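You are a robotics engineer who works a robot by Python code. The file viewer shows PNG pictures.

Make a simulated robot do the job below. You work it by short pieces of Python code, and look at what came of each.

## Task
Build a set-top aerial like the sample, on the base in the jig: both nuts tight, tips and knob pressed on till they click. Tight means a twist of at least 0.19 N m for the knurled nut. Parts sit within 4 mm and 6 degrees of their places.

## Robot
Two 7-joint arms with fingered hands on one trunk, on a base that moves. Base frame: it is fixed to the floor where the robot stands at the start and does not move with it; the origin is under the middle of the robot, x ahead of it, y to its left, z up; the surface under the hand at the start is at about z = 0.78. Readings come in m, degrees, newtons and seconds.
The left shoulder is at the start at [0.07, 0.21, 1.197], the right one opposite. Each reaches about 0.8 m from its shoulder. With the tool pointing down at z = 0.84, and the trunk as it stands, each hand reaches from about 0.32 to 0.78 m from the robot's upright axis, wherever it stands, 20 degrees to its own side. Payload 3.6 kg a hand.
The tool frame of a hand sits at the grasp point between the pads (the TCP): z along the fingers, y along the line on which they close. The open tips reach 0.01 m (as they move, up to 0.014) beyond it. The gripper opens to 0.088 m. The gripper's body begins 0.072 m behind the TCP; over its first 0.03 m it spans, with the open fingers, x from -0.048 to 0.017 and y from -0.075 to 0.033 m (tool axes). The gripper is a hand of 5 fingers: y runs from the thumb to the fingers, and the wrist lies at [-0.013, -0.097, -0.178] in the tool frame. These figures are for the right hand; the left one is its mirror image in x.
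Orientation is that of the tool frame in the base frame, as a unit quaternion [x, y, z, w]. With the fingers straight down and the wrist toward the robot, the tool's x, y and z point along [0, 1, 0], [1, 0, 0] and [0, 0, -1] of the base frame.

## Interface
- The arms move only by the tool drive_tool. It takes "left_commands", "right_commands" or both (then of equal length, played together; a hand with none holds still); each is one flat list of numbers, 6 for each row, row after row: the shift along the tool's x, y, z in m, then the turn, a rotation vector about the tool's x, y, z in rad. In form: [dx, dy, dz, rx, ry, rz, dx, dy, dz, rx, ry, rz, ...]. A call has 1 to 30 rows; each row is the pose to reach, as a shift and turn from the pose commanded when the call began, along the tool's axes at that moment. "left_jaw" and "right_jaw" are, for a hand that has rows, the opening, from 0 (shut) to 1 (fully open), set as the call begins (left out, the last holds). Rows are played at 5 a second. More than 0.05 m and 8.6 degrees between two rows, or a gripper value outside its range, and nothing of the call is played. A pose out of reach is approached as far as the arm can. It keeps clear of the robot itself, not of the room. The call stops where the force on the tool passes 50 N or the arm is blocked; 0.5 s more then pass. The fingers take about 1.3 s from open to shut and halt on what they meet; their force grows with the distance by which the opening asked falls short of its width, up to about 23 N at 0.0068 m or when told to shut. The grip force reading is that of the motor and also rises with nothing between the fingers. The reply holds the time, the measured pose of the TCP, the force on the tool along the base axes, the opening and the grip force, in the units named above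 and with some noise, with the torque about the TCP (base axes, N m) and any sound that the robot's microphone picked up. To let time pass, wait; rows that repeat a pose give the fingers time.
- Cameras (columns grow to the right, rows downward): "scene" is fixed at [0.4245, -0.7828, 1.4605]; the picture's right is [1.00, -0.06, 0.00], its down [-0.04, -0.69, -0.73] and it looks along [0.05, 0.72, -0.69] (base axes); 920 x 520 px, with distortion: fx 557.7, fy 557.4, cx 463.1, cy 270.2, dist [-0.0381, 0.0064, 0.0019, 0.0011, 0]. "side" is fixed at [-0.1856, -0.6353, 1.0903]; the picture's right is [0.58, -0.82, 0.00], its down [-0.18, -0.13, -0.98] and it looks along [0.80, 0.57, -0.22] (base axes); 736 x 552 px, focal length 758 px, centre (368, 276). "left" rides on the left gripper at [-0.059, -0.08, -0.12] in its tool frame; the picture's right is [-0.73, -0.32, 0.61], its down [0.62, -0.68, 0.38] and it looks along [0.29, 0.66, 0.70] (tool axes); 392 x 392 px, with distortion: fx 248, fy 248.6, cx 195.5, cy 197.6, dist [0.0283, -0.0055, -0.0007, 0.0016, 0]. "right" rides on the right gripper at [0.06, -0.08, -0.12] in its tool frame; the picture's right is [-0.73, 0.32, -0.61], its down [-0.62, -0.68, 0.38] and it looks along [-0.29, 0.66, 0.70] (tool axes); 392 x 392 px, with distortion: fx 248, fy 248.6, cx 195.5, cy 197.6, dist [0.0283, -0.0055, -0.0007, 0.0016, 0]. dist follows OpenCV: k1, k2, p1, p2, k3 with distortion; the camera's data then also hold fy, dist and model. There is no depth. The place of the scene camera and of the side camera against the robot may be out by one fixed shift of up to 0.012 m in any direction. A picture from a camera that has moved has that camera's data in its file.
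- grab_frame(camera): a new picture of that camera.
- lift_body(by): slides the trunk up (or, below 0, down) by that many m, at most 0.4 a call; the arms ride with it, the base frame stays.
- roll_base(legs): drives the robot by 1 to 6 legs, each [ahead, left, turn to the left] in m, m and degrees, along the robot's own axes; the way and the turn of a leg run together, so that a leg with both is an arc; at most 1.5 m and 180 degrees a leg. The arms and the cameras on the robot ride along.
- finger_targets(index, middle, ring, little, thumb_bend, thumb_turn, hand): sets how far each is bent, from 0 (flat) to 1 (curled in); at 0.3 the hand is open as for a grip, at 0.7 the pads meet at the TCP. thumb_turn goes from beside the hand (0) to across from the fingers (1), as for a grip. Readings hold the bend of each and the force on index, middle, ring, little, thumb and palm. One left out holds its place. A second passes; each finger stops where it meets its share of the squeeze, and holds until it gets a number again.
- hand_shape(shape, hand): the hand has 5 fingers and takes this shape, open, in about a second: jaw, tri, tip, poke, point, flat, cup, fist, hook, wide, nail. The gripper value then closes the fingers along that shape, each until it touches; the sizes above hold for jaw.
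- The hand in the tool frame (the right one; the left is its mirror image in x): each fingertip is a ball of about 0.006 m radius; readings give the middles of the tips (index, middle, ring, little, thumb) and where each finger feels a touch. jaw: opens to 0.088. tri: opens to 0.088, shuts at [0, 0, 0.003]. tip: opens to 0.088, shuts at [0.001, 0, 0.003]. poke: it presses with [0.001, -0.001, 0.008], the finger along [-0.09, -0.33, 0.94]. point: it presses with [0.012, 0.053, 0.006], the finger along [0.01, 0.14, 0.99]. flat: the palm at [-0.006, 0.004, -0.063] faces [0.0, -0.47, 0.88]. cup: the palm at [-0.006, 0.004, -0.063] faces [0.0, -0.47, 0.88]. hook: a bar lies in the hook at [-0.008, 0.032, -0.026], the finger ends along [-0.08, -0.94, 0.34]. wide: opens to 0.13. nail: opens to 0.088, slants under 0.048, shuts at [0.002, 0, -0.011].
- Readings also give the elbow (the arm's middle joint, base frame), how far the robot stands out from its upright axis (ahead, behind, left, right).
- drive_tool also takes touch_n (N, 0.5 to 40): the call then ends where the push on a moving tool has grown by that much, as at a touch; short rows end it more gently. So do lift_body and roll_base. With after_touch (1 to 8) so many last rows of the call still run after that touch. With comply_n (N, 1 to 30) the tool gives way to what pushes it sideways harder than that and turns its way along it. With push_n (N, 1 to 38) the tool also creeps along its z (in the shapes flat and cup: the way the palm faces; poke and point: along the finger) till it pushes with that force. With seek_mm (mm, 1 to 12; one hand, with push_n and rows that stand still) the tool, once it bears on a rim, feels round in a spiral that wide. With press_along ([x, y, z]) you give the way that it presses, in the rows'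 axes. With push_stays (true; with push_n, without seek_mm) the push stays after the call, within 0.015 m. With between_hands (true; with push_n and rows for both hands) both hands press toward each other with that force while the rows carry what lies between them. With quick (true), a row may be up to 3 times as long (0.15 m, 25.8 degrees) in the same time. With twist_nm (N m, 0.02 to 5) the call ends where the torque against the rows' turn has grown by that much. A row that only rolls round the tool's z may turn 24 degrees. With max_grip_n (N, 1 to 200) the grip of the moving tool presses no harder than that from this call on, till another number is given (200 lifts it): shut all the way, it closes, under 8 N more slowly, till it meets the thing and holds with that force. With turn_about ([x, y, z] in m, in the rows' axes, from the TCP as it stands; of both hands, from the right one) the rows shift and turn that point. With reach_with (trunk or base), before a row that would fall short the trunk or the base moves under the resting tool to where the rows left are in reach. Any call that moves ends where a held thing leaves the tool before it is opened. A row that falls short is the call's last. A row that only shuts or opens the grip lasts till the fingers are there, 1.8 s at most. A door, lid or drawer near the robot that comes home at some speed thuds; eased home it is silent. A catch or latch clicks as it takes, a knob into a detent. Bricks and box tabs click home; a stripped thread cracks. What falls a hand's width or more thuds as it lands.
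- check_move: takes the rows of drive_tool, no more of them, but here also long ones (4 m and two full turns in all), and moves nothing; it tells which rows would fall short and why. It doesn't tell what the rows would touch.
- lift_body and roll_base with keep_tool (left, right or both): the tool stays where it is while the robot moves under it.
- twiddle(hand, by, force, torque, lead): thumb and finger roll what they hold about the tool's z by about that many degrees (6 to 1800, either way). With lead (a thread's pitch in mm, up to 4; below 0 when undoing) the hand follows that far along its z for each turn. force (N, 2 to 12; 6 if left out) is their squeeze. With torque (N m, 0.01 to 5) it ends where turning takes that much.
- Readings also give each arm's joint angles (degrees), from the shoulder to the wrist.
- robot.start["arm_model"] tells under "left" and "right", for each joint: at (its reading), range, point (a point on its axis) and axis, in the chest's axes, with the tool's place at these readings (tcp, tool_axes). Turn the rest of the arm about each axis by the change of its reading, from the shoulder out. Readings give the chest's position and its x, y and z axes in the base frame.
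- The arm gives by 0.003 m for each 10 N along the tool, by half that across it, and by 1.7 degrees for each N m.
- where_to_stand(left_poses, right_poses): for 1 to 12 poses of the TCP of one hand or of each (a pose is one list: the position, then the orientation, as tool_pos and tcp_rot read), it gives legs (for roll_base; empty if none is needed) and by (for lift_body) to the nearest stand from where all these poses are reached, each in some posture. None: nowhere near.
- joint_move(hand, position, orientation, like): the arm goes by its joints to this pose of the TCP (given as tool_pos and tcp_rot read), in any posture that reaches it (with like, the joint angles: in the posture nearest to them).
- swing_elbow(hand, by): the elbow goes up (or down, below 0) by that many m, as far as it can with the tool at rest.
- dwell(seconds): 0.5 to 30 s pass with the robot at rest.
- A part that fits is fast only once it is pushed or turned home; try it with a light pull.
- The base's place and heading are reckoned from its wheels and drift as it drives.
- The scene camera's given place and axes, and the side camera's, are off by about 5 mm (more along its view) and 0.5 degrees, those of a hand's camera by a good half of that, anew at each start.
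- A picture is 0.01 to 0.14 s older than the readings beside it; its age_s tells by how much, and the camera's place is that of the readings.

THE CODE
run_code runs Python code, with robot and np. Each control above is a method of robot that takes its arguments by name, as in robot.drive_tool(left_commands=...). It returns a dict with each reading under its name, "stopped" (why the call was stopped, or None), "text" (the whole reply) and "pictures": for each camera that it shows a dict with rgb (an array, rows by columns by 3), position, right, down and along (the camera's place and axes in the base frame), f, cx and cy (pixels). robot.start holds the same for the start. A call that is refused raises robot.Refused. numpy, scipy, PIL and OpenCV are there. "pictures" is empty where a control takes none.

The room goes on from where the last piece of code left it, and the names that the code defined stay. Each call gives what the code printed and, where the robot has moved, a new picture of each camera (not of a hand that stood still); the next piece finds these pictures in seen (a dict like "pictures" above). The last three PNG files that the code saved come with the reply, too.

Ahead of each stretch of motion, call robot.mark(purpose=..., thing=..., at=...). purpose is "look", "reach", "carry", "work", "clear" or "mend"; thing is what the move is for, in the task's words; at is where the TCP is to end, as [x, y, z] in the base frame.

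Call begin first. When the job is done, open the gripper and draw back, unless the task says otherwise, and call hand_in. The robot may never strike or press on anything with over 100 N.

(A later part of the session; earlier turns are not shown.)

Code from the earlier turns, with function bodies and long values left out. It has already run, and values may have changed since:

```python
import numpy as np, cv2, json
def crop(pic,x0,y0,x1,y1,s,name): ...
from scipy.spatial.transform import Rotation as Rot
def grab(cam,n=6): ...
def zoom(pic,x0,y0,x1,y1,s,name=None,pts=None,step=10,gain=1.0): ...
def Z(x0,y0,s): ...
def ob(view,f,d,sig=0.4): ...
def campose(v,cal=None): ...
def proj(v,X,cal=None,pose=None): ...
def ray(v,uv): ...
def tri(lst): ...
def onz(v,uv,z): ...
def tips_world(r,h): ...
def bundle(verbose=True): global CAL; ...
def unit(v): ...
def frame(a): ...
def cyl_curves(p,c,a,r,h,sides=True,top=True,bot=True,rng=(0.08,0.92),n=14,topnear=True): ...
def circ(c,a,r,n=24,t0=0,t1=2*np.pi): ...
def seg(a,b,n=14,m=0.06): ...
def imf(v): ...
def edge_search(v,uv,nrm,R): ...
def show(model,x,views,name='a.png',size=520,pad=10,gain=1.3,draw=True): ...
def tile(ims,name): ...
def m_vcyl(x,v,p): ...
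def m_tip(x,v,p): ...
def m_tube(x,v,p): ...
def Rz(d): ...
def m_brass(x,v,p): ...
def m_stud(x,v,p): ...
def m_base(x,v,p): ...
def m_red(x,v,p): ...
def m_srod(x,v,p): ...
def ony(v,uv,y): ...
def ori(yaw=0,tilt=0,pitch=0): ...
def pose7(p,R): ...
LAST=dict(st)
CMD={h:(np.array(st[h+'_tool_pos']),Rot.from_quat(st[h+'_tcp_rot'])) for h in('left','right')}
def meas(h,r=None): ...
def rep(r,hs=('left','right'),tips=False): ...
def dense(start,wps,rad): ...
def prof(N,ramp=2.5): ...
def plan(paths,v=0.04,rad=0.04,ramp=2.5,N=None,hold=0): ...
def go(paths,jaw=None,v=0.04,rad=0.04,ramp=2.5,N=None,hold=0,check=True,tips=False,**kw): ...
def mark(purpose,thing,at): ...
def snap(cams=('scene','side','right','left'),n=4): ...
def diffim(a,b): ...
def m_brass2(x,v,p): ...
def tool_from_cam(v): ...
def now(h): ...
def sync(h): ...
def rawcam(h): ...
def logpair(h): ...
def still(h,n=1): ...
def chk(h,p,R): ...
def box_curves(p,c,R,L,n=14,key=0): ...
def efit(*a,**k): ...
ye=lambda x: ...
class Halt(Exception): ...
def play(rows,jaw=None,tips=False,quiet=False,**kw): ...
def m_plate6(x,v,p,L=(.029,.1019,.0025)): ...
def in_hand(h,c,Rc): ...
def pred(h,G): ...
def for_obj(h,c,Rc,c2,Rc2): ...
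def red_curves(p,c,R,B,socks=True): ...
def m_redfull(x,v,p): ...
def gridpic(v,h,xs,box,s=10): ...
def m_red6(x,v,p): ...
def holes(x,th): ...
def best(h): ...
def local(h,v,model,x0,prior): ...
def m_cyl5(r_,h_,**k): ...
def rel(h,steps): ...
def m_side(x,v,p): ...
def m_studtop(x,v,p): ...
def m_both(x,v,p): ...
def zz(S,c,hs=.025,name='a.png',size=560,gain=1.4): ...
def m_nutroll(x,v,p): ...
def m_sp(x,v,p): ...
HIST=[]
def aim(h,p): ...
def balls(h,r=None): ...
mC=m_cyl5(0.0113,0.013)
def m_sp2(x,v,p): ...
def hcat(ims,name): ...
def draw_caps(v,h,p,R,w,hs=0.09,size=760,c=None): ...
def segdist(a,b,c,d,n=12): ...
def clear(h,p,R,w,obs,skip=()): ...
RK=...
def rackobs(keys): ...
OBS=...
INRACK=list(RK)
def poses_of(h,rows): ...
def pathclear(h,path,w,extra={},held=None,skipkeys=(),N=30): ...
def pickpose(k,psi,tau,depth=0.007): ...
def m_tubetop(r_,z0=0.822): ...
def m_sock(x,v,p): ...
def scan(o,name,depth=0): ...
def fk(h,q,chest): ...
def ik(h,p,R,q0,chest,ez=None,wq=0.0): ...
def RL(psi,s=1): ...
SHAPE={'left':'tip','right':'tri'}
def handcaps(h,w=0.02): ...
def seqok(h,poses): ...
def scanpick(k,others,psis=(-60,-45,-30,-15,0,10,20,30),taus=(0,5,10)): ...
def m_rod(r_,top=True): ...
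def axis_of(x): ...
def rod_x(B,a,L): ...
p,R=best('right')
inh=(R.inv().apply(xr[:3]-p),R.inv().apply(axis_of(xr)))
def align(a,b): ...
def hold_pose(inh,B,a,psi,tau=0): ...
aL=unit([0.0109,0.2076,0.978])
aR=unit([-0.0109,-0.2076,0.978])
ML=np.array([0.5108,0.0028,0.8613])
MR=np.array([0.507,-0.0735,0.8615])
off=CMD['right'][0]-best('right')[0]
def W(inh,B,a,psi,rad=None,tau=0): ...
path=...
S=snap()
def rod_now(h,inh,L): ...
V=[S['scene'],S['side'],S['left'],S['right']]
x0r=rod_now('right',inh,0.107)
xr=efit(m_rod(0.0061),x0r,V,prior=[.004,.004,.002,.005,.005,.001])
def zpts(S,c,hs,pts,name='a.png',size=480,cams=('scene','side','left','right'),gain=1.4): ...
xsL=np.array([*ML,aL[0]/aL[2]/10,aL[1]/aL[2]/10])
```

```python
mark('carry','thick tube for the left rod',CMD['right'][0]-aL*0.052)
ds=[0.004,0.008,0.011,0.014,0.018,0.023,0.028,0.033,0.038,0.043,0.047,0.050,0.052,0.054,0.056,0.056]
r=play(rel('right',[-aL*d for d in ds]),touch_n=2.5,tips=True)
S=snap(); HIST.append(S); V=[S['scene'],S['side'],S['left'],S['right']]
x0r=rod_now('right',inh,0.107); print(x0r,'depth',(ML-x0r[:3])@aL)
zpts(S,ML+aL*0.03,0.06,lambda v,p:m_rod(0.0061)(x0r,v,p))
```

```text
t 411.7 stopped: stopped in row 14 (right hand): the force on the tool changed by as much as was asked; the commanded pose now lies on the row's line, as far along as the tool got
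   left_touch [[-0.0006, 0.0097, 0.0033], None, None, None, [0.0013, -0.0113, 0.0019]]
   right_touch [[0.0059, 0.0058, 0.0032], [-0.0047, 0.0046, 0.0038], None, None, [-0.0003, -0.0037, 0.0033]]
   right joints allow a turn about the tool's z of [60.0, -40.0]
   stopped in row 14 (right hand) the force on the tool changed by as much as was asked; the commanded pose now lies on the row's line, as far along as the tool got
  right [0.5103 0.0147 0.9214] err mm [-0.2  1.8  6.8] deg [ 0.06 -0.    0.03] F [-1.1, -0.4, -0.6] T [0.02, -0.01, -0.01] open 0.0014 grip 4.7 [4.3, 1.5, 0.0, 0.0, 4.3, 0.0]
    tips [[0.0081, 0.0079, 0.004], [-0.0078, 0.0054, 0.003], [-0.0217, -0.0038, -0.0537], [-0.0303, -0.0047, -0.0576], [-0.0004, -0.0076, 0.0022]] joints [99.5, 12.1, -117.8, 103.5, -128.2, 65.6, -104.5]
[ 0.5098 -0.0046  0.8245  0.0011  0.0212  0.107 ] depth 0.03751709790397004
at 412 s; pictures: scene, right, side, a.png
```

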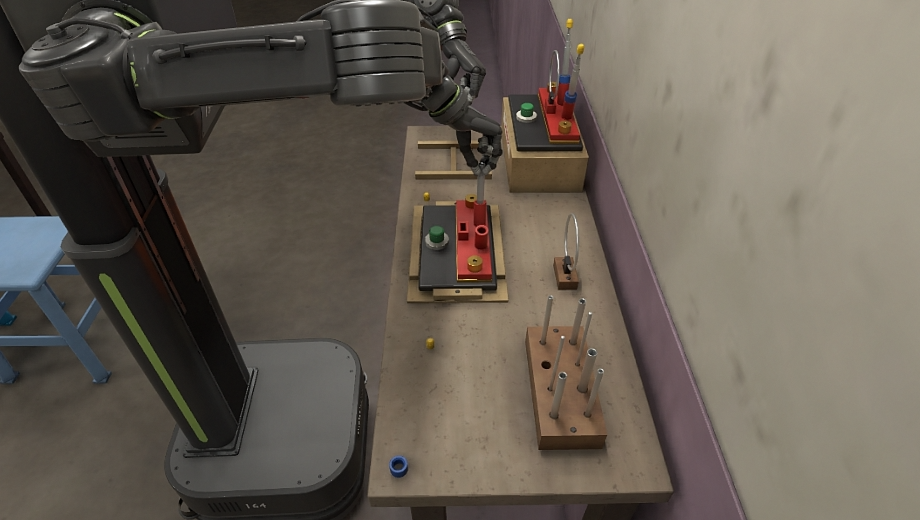

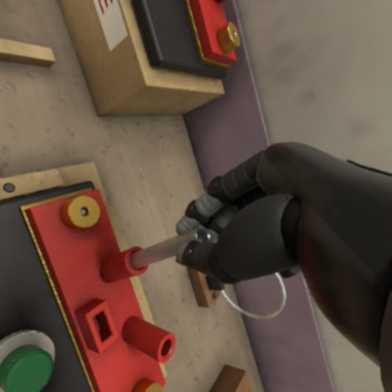

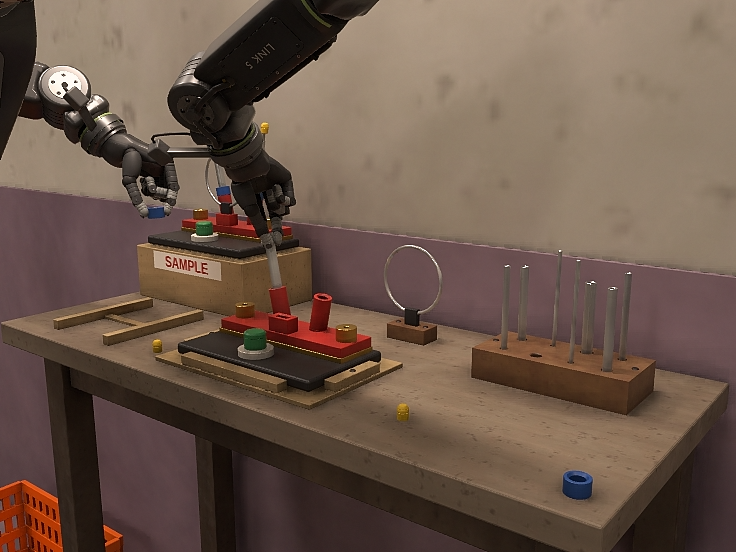

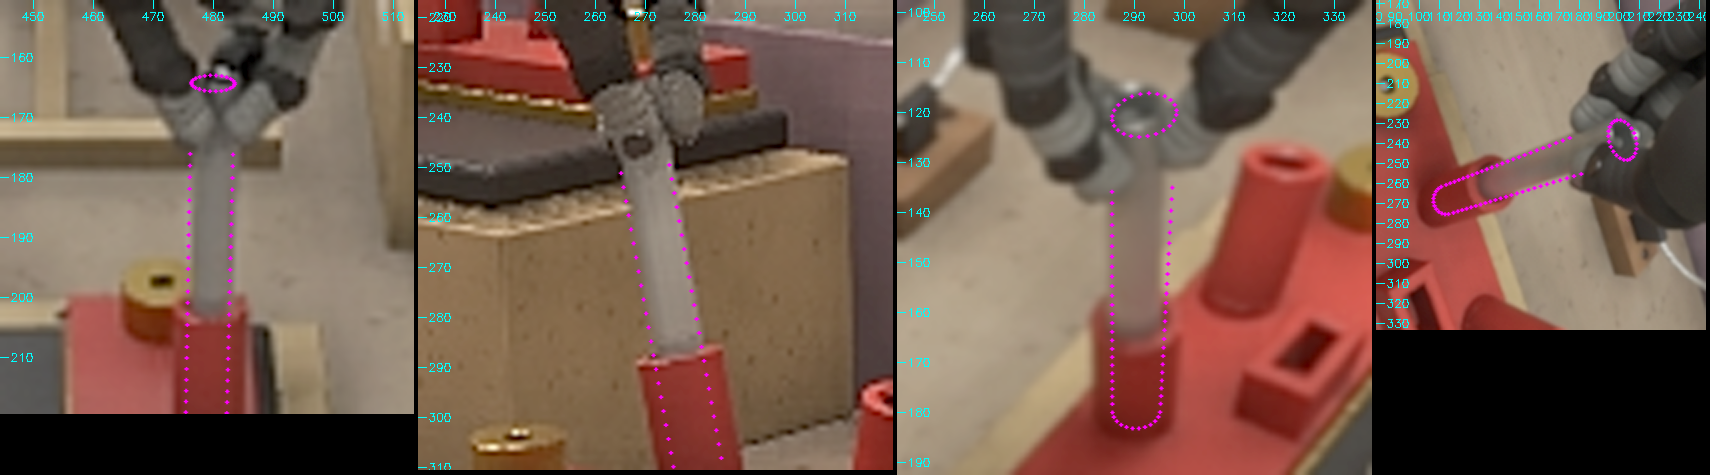

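```python
ROD={'L':(ML,aL),'R':(MR,aR)}
OBS['rodL']=(tuple(ML),tuple(ML+aL*0.0695),0.0062)
k='2a'; pk,Rk=pickpose(k,16,0); hov=pk+[0,0,0.014]
p0,R_=CMD['right']
path=[(p0+aL*0.045,R_,0.025),(np.array([0.60,-0.24,0.975]),ori(17,2),0.05),(hov+[0,0,0.02],Rk,0.015),(hov,Rk)]
pathclear('right',path,0.02); print(seqok('right',[q[:2] for q in path]+[(pk,Rk),(pk+[0,0,0.05],Rk)]))
mark('clear','thick tube for the left rod',p0+aL*0.03)
r=play(still('right',2),jaw={'right':0.020},tips=True)
mark('reach','second tube for the left rod',hov)
r=go({'right':path},v=0.035,tips=True)
S=snap(); HIST.append(S)
def centre(h):
    T=np.array(LAST[h+'_fingertips']); c=((T[0]+T[1])/2+T[4])/2 if SHAPE[h]=='tri' else (T[0]+T[4])/2
    p,R=best(h); return p+R.apply(c)
x0=[*RK[k][:3],*RK[k][:2]]
xt=efit(m_tubetop(RK[k][3]),x0,[S['right'],S['side'],S['scene']],prior=[.002,.002,.001,.002,.002]); print(xt,'centre',centre('right'))
show(m_tubetop(RK[k][3]),xt,[S['scene'],S['side'],S['right']],'a.png',pad=24,size=600)
```

```text
clear mm [(np.float64(3.0), 0, 'rodL', 0), (np.float64(6.0), 3, '2a', 29), (np.float64(30.3), 3, '3a', 25), (np.float64(89.5), 0, 'ring3', 16)]
(True, 'every row is in reach')
t 414.2 stopped: None
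   left_mean force [-0.01, 0.15, -0.13]
   left_touch [[0.0001, 0.0092, 0.0029], None, None, None, [-0.0006, -0.0127, 0.0032]]
   right_mean force [0.04, -0.1, 0.05]
   right joints allow a turn about the tool's z of [60.0, -40.0]
  right [0.5101 0.0142 0.9215] err mm [-0.2 -0.5  0.1] deg [0. 0. 0.] F [0.1, 0.4, -1.2] T [0.03, -0.03, 0.0] open 0.0184 grip 0.0 [0.0, 0.0, 0.0, 0.0, 0.1, 0.1]
    tips [[0.0082, 0.0158, 0.004], [-0.0074, 0.0159, 0.0027], [-0.0208, -0.0065, -0.0464], [-0.0317, -0.0067, -0.0522], [0.0004, -0.0167, 0.0023]] joints [99.5, 12.2, -117.8, 103.6, -128.3, 65.6, -104.5]
t 418.4 stopped: None
   left_touch [[0.0004, 0.0098, 0.0027], None, None, None, [-0.0001, -0.0116, 0.0023]]
   right joints allow a turn about the tool's z of [110.0, 0.0]
  right [ 0.6252 -0.2801  0.9141] err mm [ 0.9 -0.7  0.5] deg [-0.16 -0.02  0.01] F [-0.2, 0.7, -0.6] T [-0.01, 0.0, -0.01] open 0.0184 grip 0.1 [0.1, 0.0, 0.0, 0.1, 0.0, 0.0]
    tips [[0.0082, 0.0158, 0.004], [-0.0074, 0.0159, 0.0027], [-0.0208, -0.0065, -0.0464], [-0.0317, -0.0067, -0.0522], [0.0004, -0.0167, 0.0023]] joints [96.5, 50.0, -119.5, 83.2, -99.7, 31.2, -153.6]
[ 0.6235 -0.2796  0.9025  0.6238 -0.2796] centre [ 0.6249 -0.2799  0.9116]
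at 418 s; pictures: scene, right, side, a.png
```

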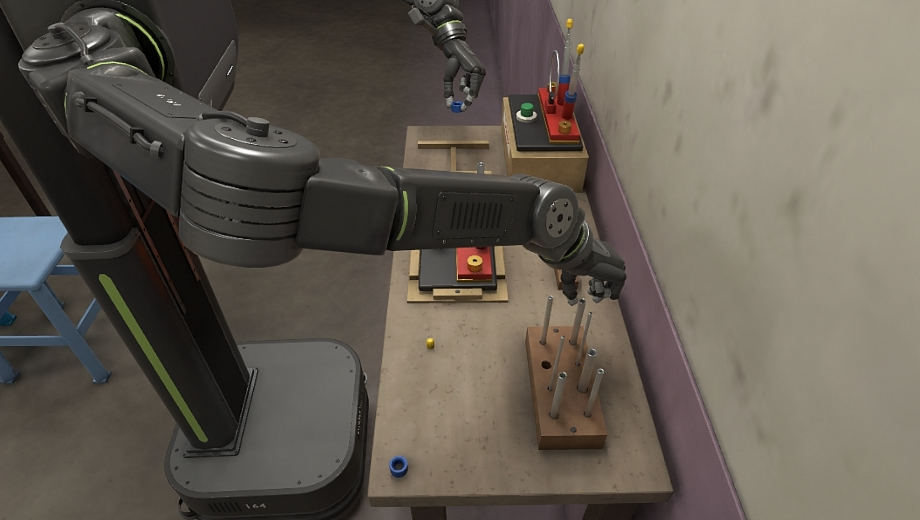

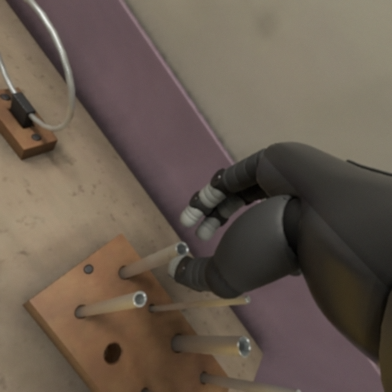

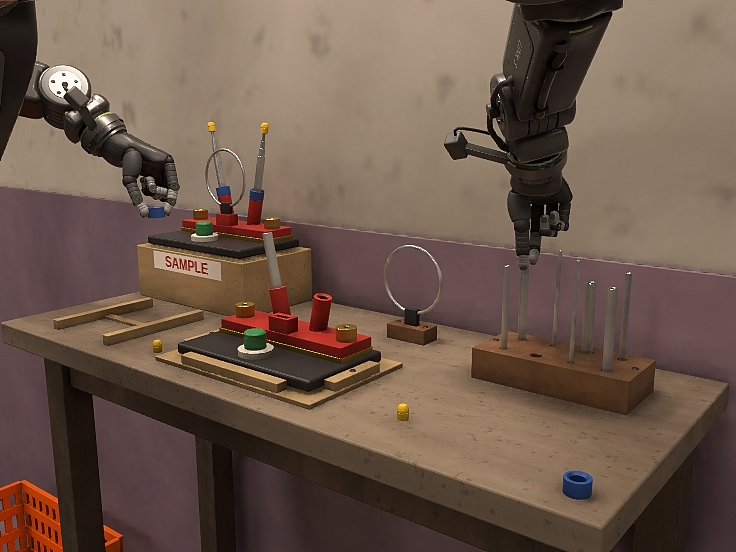

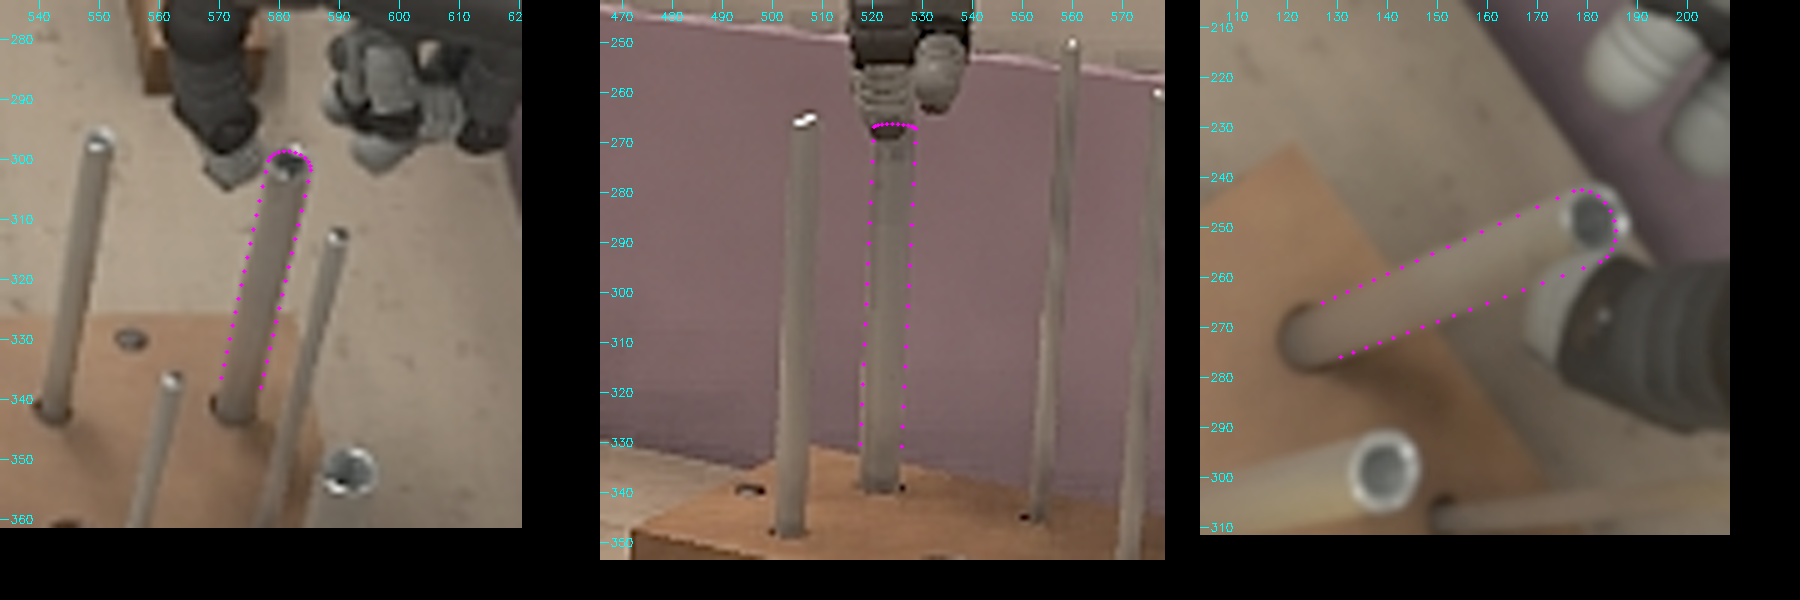

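```python
def m_stand(r_,side,lo=0.004):
    M,a=ROD[side]
    def m(x,v,p):
        top=np.array(x[:3]); b=np.array([x[3],x[4],M[2]]); L=np.linalg.norm(top-b)
        return cyl_curves(p,b,(top-b)/L,r_,L,n=16,bot=False,topnear=True,top=True,rng=(lo/L,0.95))
    return m
T0=ML+aL*0.0695
xt=efit(m_stand(0.0061,'L'),[*T0,*ML[:2]],[S['side'],S['left'],S['scene']],prior=[.002,.002,.002,.0005,.0005]); print('tube top',xt,T0)
T1=xt[:3]; a1=unit(T1-np.array([xt[3],xt[4],ML[2]])); print(a1)
p,R=best('left'); c=p+R.apply(balls('left')); ax=(R*ori(-3,26).inv()).apply([0,0,1]); b=c-ax*0.0068
xc=efit(mC,[*b,ax[0]/ax[2]/10,ax[1]/ax[2]/10],[S['left'],S['scene'],S['side']],prior=[.003,.003,.003,.02,.02]); print(xc,b,ax)
inhC=(R.inv().apply(xc[:3]-p),R.inv().apply(axis_of(xc))); print(inhC)
show(m_stand(0.0061,'L'),xt,[S['scene'],S['side'],S['left']],'a.png',pad=10)
show(mC,xc,[S['scene'],S['side'],S['left']],'b.png',pad=14)
path=[W(inhC,T1+aL*0.03+[0,0.02,0],aL,-8,0.02,tau=26),W(inhC,T1+aL*0.006,aL,-3,tau=26)]
pathclear('left',path,0.017); print(seqok('left',[q[:2] for q in path]+[W(inhC,ML,aL,-3,tau=26)]))
pe,Re=W(inhC,ML,aL,-3,tau=26); print(clear('left',pe,Re,0.017,OBS,skip=(0,3)))
```

```text
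tube top [0.511  0.0183 0.931  0.5103 0.0027] [0.5116 0.0172 0.9293]
[0.0103 0.218  0.9759]
[0.4799 0.1897 0.9398 0.002  0.0088] [0.4792 0.1898 0.9407] [0.0346 0.0661 0.9972]
(array([ 0.0036, -0.001 ,  0.0098]), array([-0.4286, -0.0238, -0.9032]))
clear mm [(np.float64(8.9), 0, 'rodL', 29)]
(True, 'every row is in reach')
(np.float64(0.007025121711180878), 7, 'rodL')
at 418 s; pictures: scene, side, a.png, b.png
```

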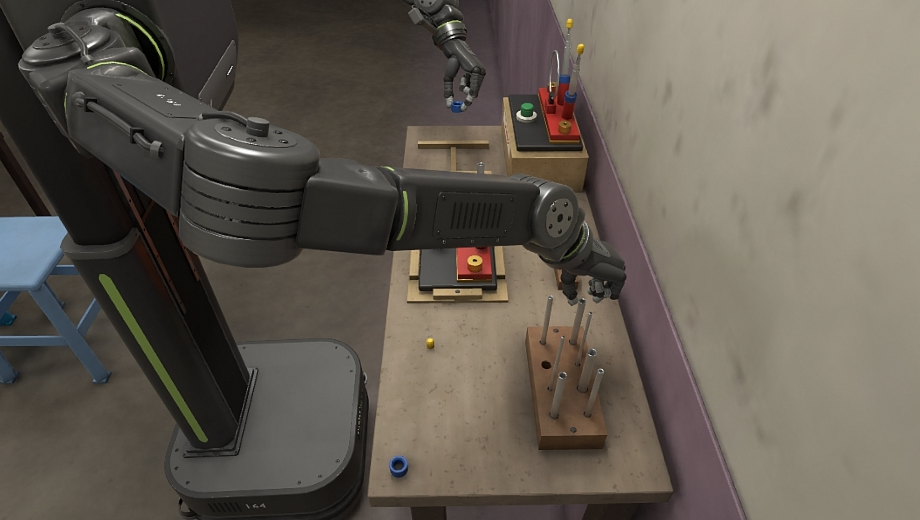

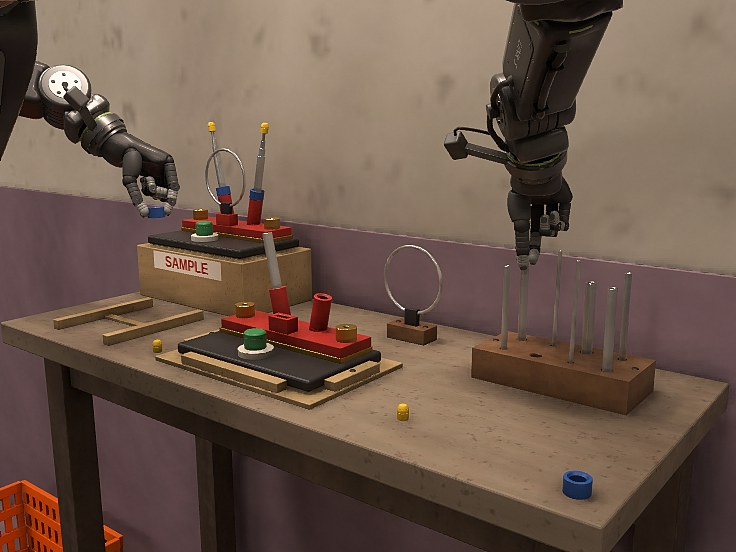

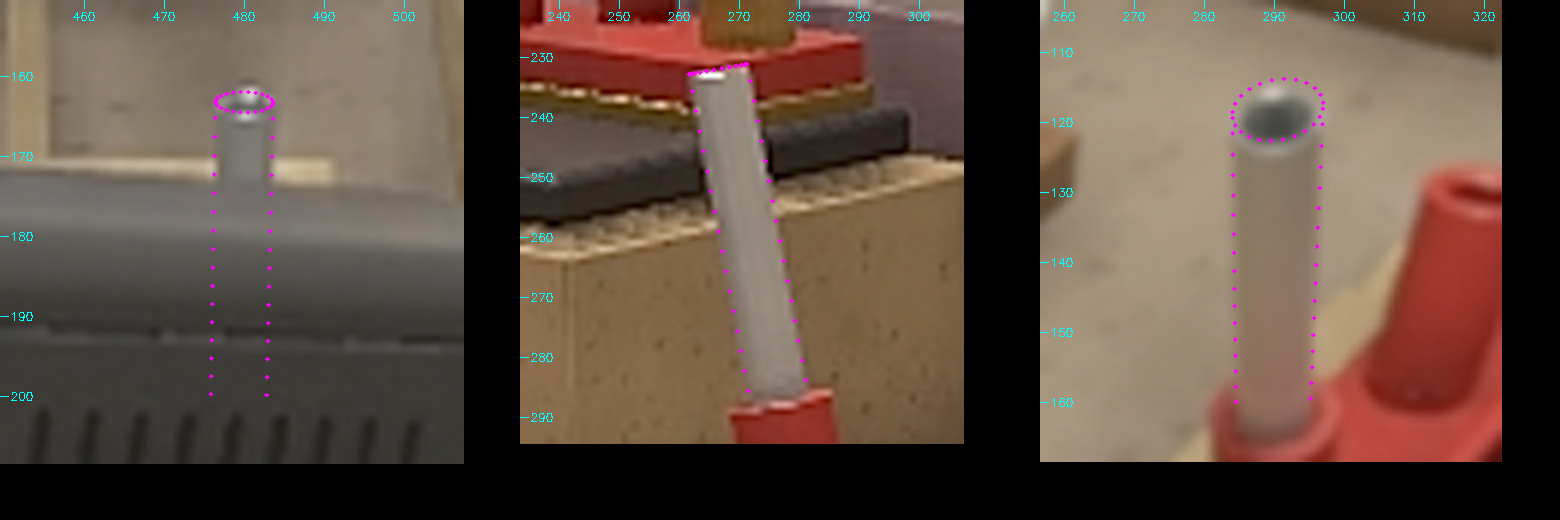

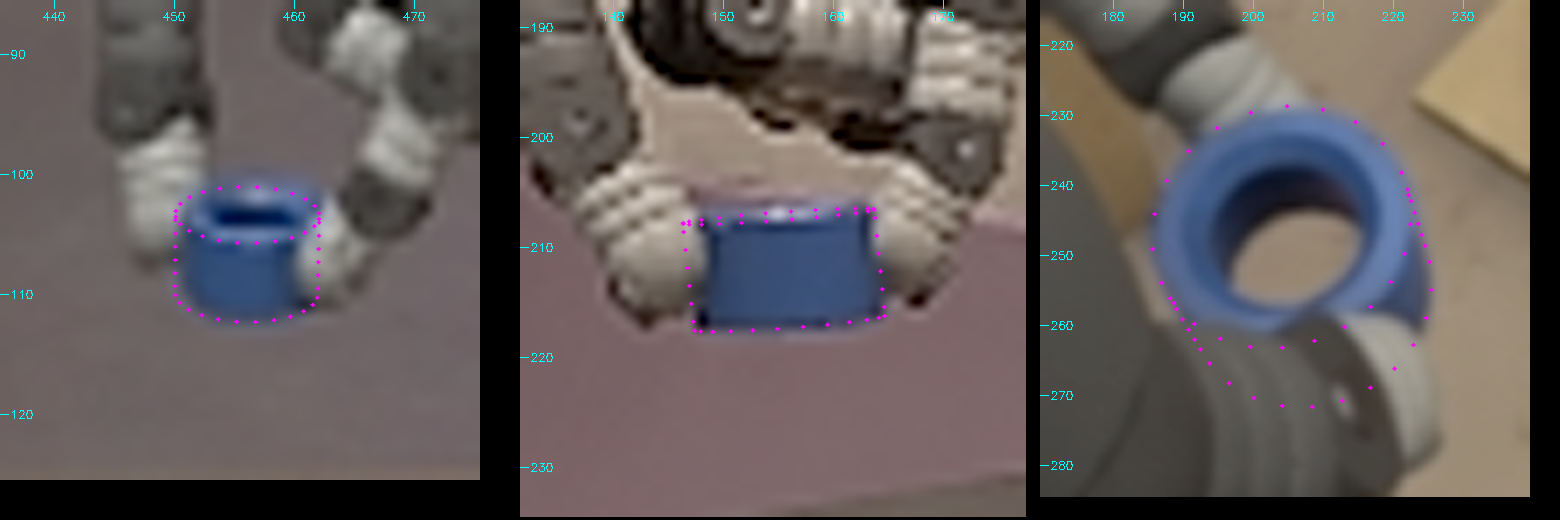

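```python
T1=np.array([0.5113,0.0179,0.9306]); a1=unit(T1-ML)
off=CMD['left'][0]-best('left')[0]; print(off)
path=[W(inhC,T1+a1*0.028+[0,0.02,0]+off*0.5,a1,-8,0.02,tau=26),W(inhC,T1+a1*0.006+off*0.5,a1,-3,tau=26)]
mark('carry','left blue collar',path[-1][0])
r=go({'left':path},v=0.03,tips=True)
S=snap(); HIST.append(S)
def cyl_now(h,inh):
    p,R=best(h); a=R.apply(inh[1]); return np.array([*(p+R.apply(inh[0])),a[0]/a[2]/10,a[1]/a[2]/10])
xc0=cyl_now('left',inhC); V=[S['scene'],S['side'],S['left']]
xc=efit(mC,xc0,V,prior=[.003,.003,.002,.005,.005]); print(xc0,xc,np.degrees(np.arctan(xc[3:]*10)))
def lat(B,T,a):
    d=np.array(B)-T; h_=d@a; return d-a*h_,h_
print(lat(xc[:3],T1,a1))
xt=np.array([*T1,*ML[:2]])
zpts(S,T1+a1*0.004,0.028,lambda v,p:mC(xc,v,p)+m_stand(0.0061,'L')(xt,v,p),cams=('scene','side','left'),size=600)
```

```text
[-0.0016 -0.0008 -0.0001]
t 420.7 stopped: None
   left_touch [[0.0, 0.0101, 0.0044], None, None, None, [0.0008, -0.0121, 0.0023]]
   left joints allow a turn about the tool's z of [140.0, -140.0]
  left [0.5129 0.0216 0.9497] err mm [ 1.  -0.2  3.4] deg [-0.32 -0.13  0.09] F [0.1, 0.4, -0.2] T [-0.01, 0.01, 0.0] open 0.0153 grip 3.7 [3.1, 0.0, 0.1, 0.0, 3.1, 0.0]
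    tips [[-0.001, 0.0118, 0.0036], [0.0065, -0.0016, -0.0471], [0.0207, -0.004, -0.0525], [0.0299, -0.0047, -0.0571], [0.0013, -0.0152, 0.0014]] joints [75.3, 45.2, -93.8, 113.9, 40.9, -39.4, 98.5]
[0.511  0.019  0.9394 0.0005 0.0224] [0.5109 0.0201 0.9384 0.0001 0.021 ] [ 0.071  11.8494]
(array([-0.0005,  0.0005, -0.0001]), np.float64(0.008105836839706872))
at 421 s; pictures: scene, left, side, a.png
```

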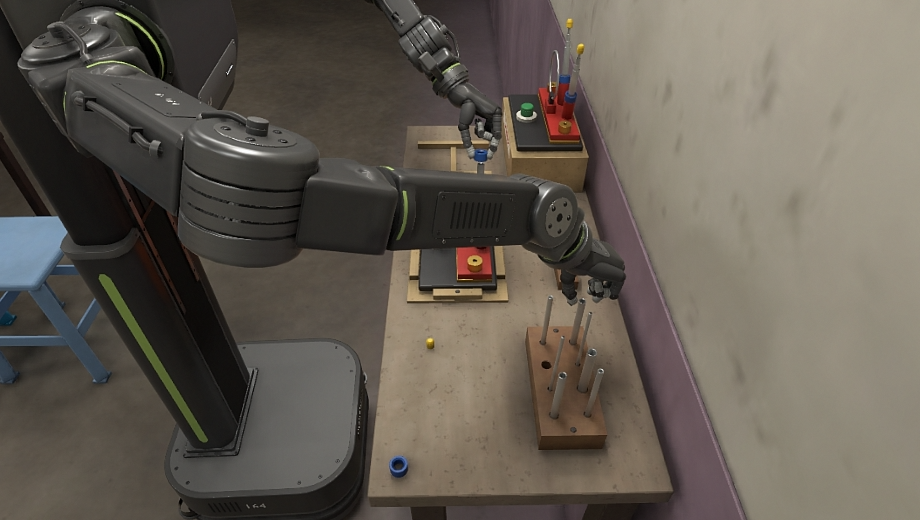

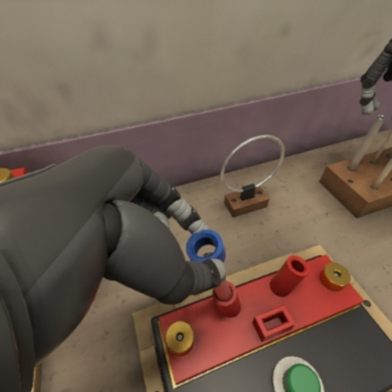

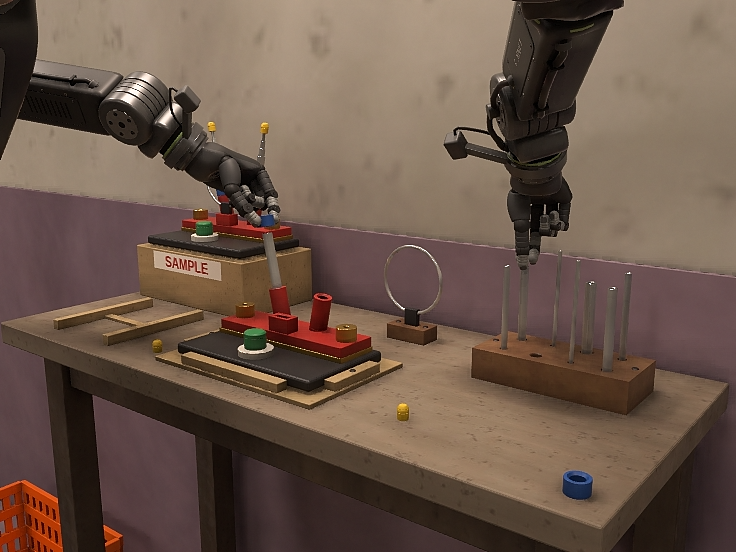

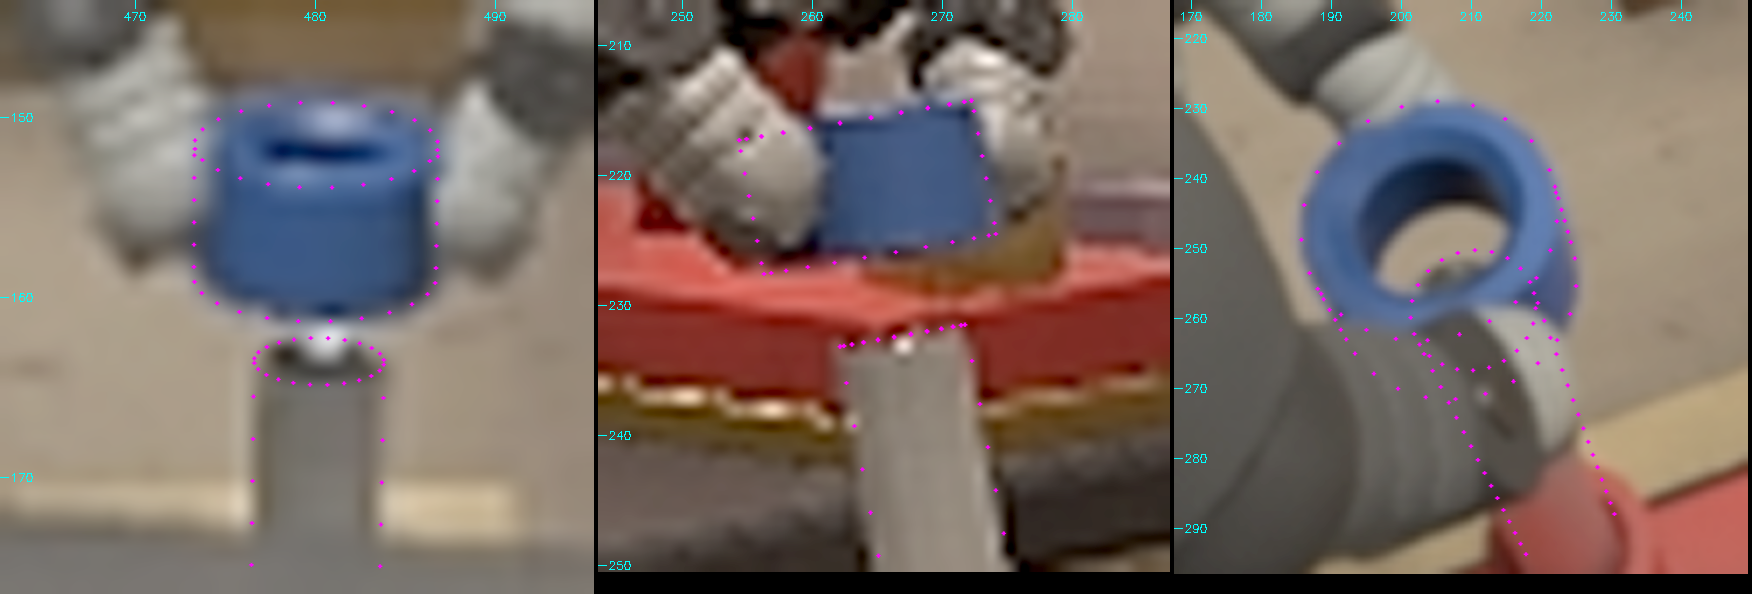

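```python
mark('carry','left blue collar',CMD['left'][0]-a1*0.079)
c_=np.array([0.0003,-0.0003,0])
r=play(rel('left',[c_-a1*d for d in (0.003,0.006,0.008,0.010,0.013,0.016,0.019)]),touch_n=2,tips=True)
S=snap(); HIST.append(S); V=[S['scene'],S['side'],S['left']]
xc0=cyl_now('left',inhC); xc=efit(mC,xc0,V,prior=[.003,.003,.002,.01,.01]); print(xc0,xc,np.degrees(np.arctan(xc[3:]*10)),lat(xc[:3],T1,a1))
zpts(S,T1,0.028,lambda v,p:mC(xc,v,p),cams=('scene','side','left'),size=600)
```

```text
t 422.7 stopped: None
   left_touch [[-0.0016, 0.0094, 0.0039], None, None, None, [0.0011, -0.0124, 0.0019]]
   left joints allow a turn about the tool's z of [130.0, -150.0]
  left [0.5148 0.0192 0.9287] err mm [2.8 1.7 0.9] deg [-0.25 -0.11 -0.09] F [0.1, 0.4, 0.6] T [-0.01, 0.0, 0.01] open 0.0154 grip 3.8 [3.1, 0.1, 0.1, 0.0, 3.3, 0.0]
    tips [[-0.001, 0.0118, 0.0036], [0.0065, -0.0016, -0.0471], [0.0207, -0.004, -0.0525], [0.0298, -0.0062, -0.0573], [0.0013, -0.0152, 0.0014]] joints [72.4, 43.8, -93.7, 111.8, 37.9, -38.2, 98.9]
[0.5137 0.015  0.9191 0.0005 0.0223] [0.5133 0.0151 0.9195 0.0006 0.0189] [ 0.3455 10.7062] (array([ 0.002 , -0.0004,  0.0001]), np.float64(-0.011382813885779053))
at 423 s; pictures: scene, left, side, a.png
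```

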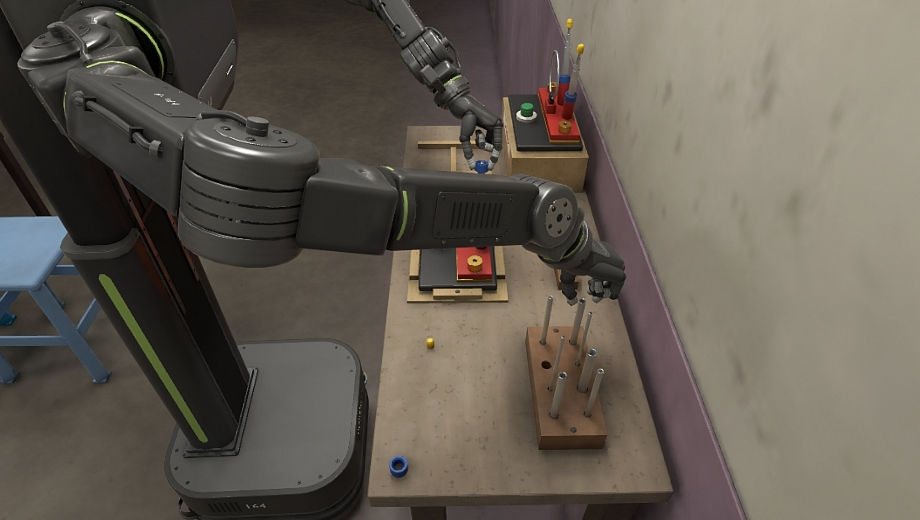

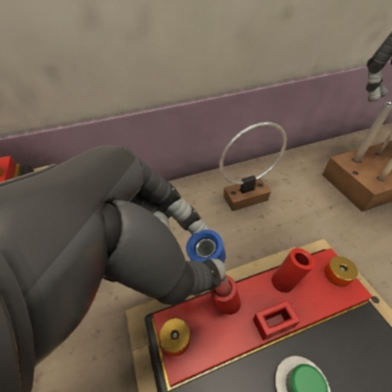

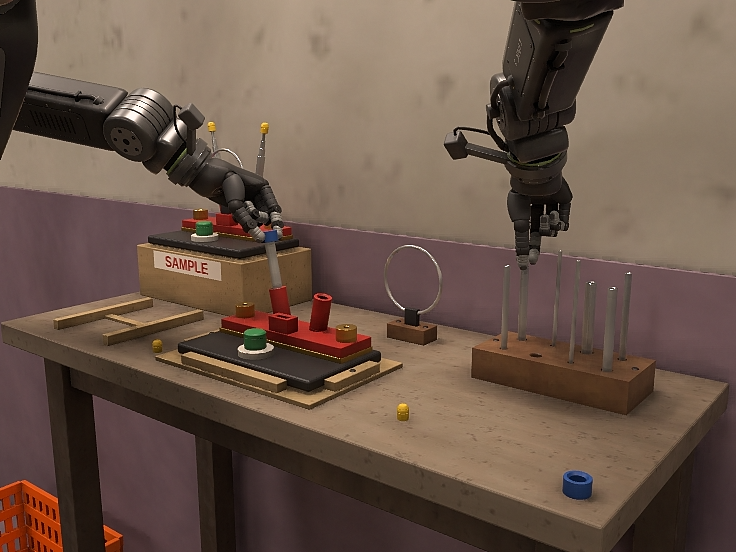

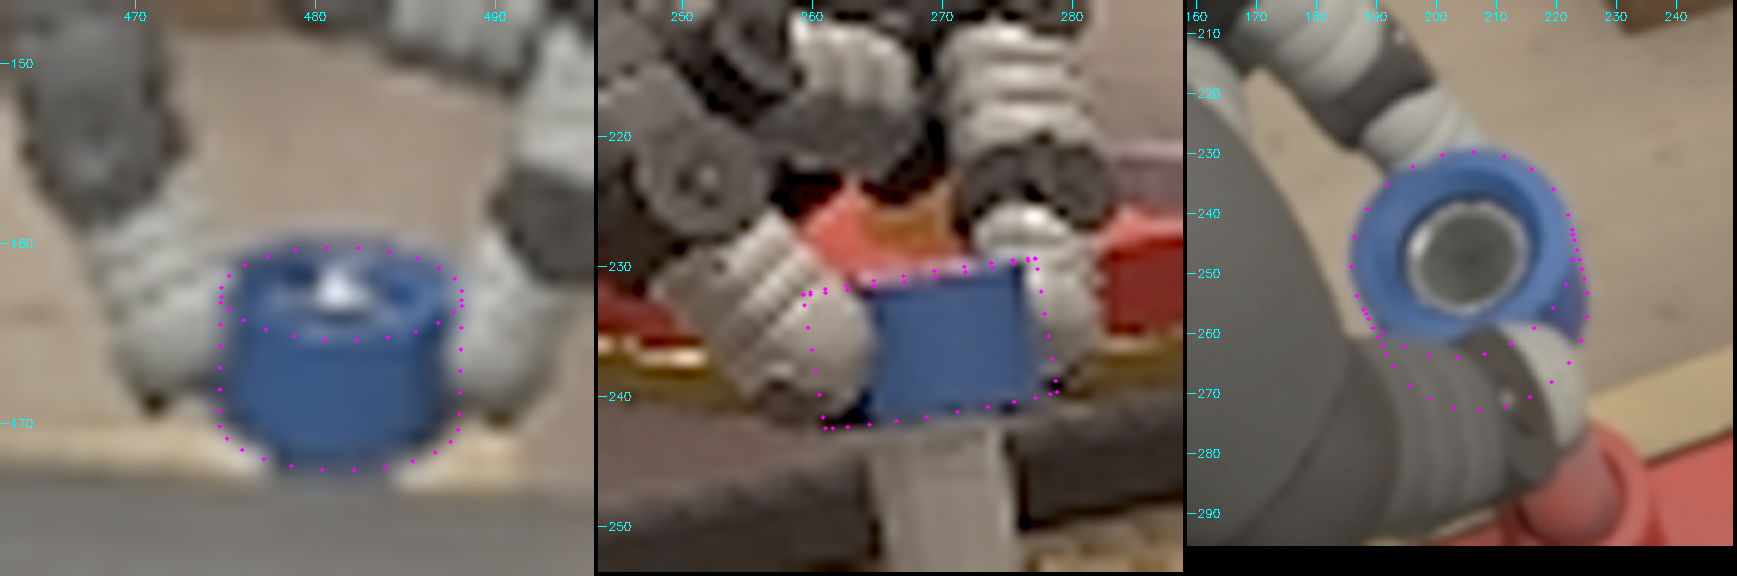

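```python
c_=np.array([-0.0017,0.0,0])
r=play(rel('left',[c_*min(1,d/0.012)-a1*d for d in (0.004,0.009,0.014,0.019,0.024,0.029,0.034,0.039,0.044,0.049,0.053,0.056,0.058,0.060,0.0615,0.0615)]),touch_n=3,tips=True)
S=snap(); HIST.append(S); V=[S['side'],S['left']]
xc0=cyl_now('left',inhC); xc=efit(mC,xc0,V,prior=[.003,.003,.002,.01,.01]); print(xc0,xc,np.degrees(np.arctan(xc[3:]*10)),lat(xc[:3],ML,a1))
zpts(S,ML+a1*0.01,0.04,lambda v,p:mC(xc,v,p),cams=('side','left'),size=700)
```

```text
t 426.4 stopped: stopped in row 16 (left hand): the force on the tool changed by as much as was asked; the commanded pose now lies on the row's line, as far along as the tool got
   left_touch [[-0.0006, 0.0095, 0.0032], None, None, None, [0.0007, -0.0132, 0.0015]]
   left joints allow a turn about the tool's z of [130.0, -150.0]
   stopped in row 16 (left hand) the force on the tool changed by as much as was asked; the commanded pose now lies on the row's line, as far along as the tool got
  left [0.5113 0.0032 0.8721] err mm [ 1.4 -1.2  4.4] deg [-0.25 -0.11 -0.09] F [-0.2, 0.5, 0.6] T [0.02, 0.04, -0.01] open 0.0168 grip 5.4 [5.2, 0.0, 0.0, 0.0, 5.0, 0.0]
    tips [[-0.0016, 0.0114, 0.0032], [0.0071, -0.0018, -0.0483], [0.0212, -0.0035, -0.0544], [0.0307, -0.0049, -0.0586], [0.0014, -0.016, 0.0021]] joints [64.9, 39.6, -94.0, 105.8, 28.5, -35.2, 102.3]
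[ 0.51   -0.0005  0.8616  0.0006  0.0223] [0.5092 0.0002 0.8628 0.0017 0.0214] [ 0.9818 12.0922] (array([-0.0016, -0.0027,  0.0006]), np.float64(0.0009014631079664307))
at 426 s; pictures: scene, left, side, a.png
```

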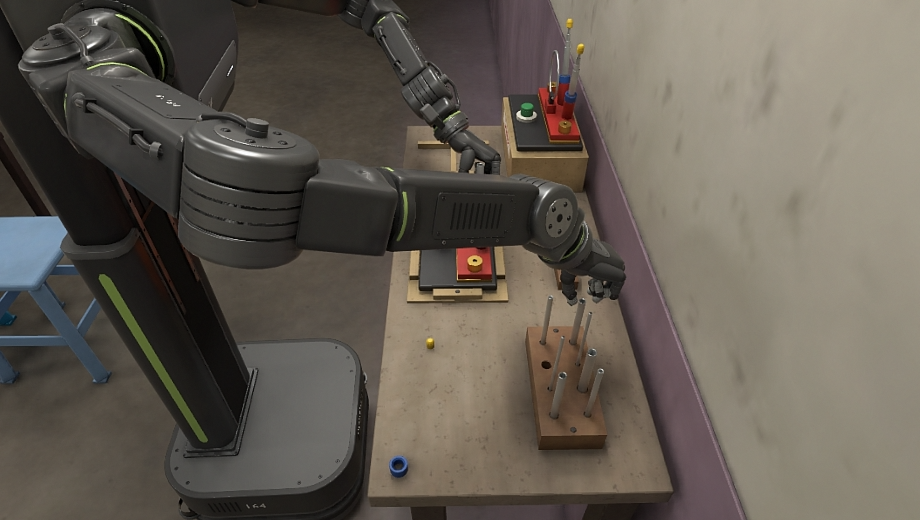

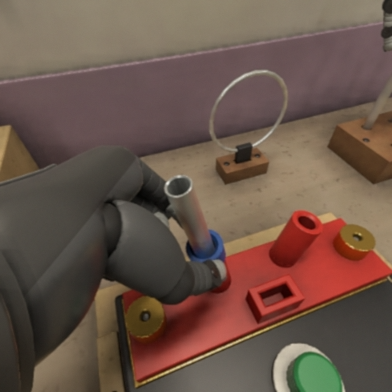

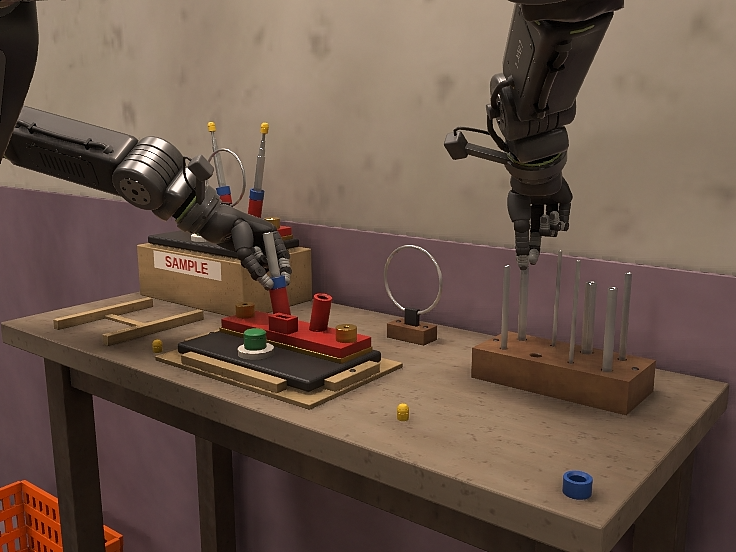

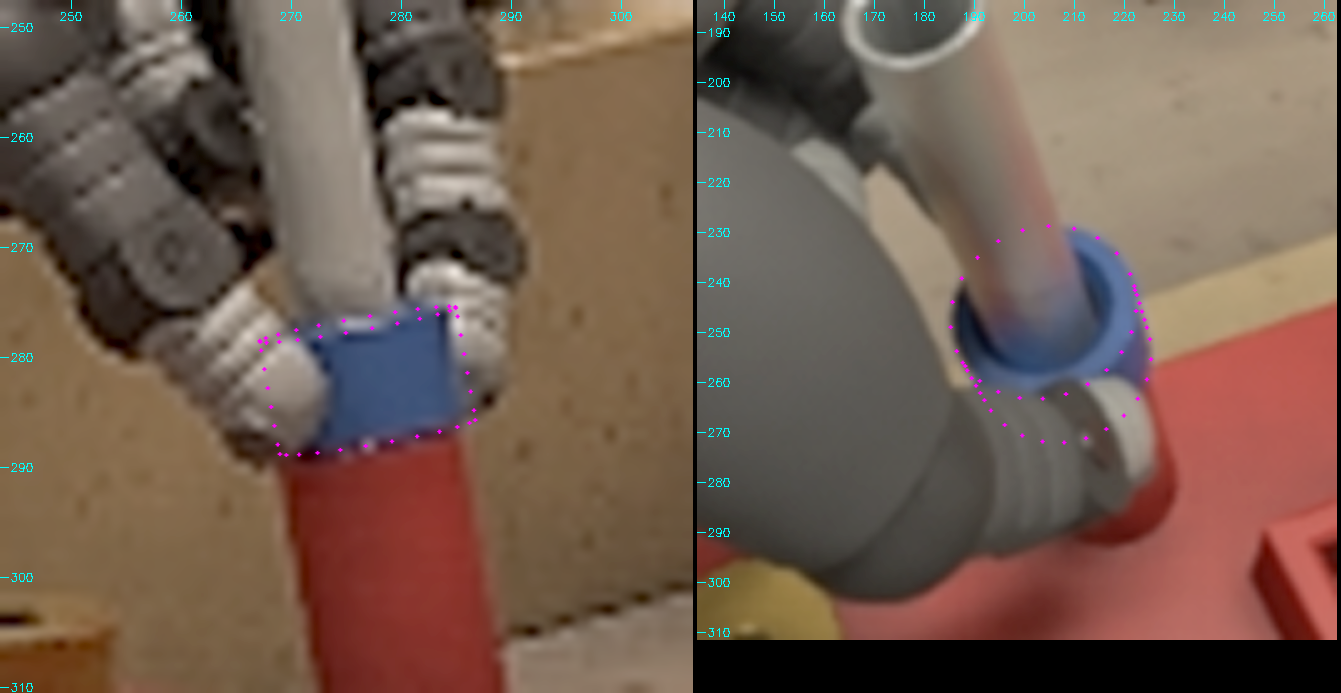

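```python
p0,R_=CMD['left']
mark('clear','left blue collar',p0+[0,0.04,0.02])
r=play(still('left',2),jaw={'left':0.033},tips=True)
tgt=np.array([0.4168,0.1252,0.822])
path=[(p0+[0,0.045,0.022],R_,0.025),(np.array([0.425,0.122,0.875]),ori(-5,6),0.04),(tgt,ori(-5,0))]
pathclear('left',path,0.033); print(seqok('left',[q[:2] for q in path]+[(tgt-[0,0,0.032],ori(-5))]))
mark('reach','left yellow tip',tgt)
r=go({'left':path},v=0.035,tips=True)
r=robot.hand_shape(shape='tri',hand='left'); rep(r,['left'],True); SHAPE['left']='tri'
S=snap(); HIST.append(S)
zpts(S,[0.4166,0.1252,0.788],0.016,None,cams=('scene','side','left'),size=600)
zpts(S,ML+a1*0.02,0.05,None,name='b.png',cams=('side',),size=700)
```

```text
t 428.0 stopped: None
   left_mean force [0.0, 0.17, 0.15]
   right_mean force [-0.11, 0.16, 0.21]
   left joints allow a turn about the tool's z of [130.0, -150.0]
  left [0.5113 0.0033 0.8719] err mm [ 0.   0.1 -0.2] deg [-0. -0.  0.] F [-0.7, -0.7, -0.6] T [-0.02, -0.05, 0.0] open 0.0331 grip 0.0 [0.0, 0.0, 0.1, 0.0, 0.0, 0.0]
    tips [[0.0003, 0.0218, 0.003], [0.0074, -0.0028, -0.0401], [0.0212, -0.0061, -0.0467], [0.0304, -0.0071, -0.0519], [0.0002, -0.0227, 0.0017]] joints [64.8, 39.6, -94.0, 105.8, 28.4, -35.2, 102.3]
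clear mm [(np.float64(6.0), 7, 'rodL', 0), (np.float64(41.7), 0, 'nutL', 11)]
(True, 'every row is in reach')
t 430.7 stopped: None
   left joints allow a turn about the tool's z of [60.0, -10.0]
  left [0.4177 0.1263 0.8207] err mm [ 0.9  1.1 -1.3] deg [-0.24  0.09  0.06] F [-0.8, -0.3, 0.0] T [-0.01, 0.02, 0.0] open 0.0331 grip 0.0 [0.0, 0.0, 0.0, 0.0, 0.0, 0.0]
    tips [[0.0003, 0.0218, 0.003], [0.0074, -0.0028, -0.0401], [0.0212, -0.0061, -0.0467], [0.0304, -0.0071, -0.0519], [0.0002, -0.0227, 0.0017]] joints [68.3, 47.7, -108.9, 126.2, 16.9, -70.6, 94.4]
t 431.6 stopped: None
  left [0.4179 0.126  0.8207] err mm [ 1.1  0.8 -1.3] deg [-0.16  0.01  0.06] F [-0.2, -0.3, 0.3] T [0.0, 0.01, 0.02] open 0.0825 grip 0.0 [0.0, 0.0, 0.0, 0.0, 0.1, 0.1]
    tips [[-0.0069, 0.0485, 0.002], [0.0084, 0.043, 0.0027], [0.0212, -0.0061, -0.0467], [0.0304, -0.0071, -0.0519], [-0.0008, -0.0495, 0.0011]] joints [68.3, 47.7, -108.8, 126.1, 17.0, -70.7, 94.4]
at 432 s; pictures: scene, left, side, a.png, b.png
```

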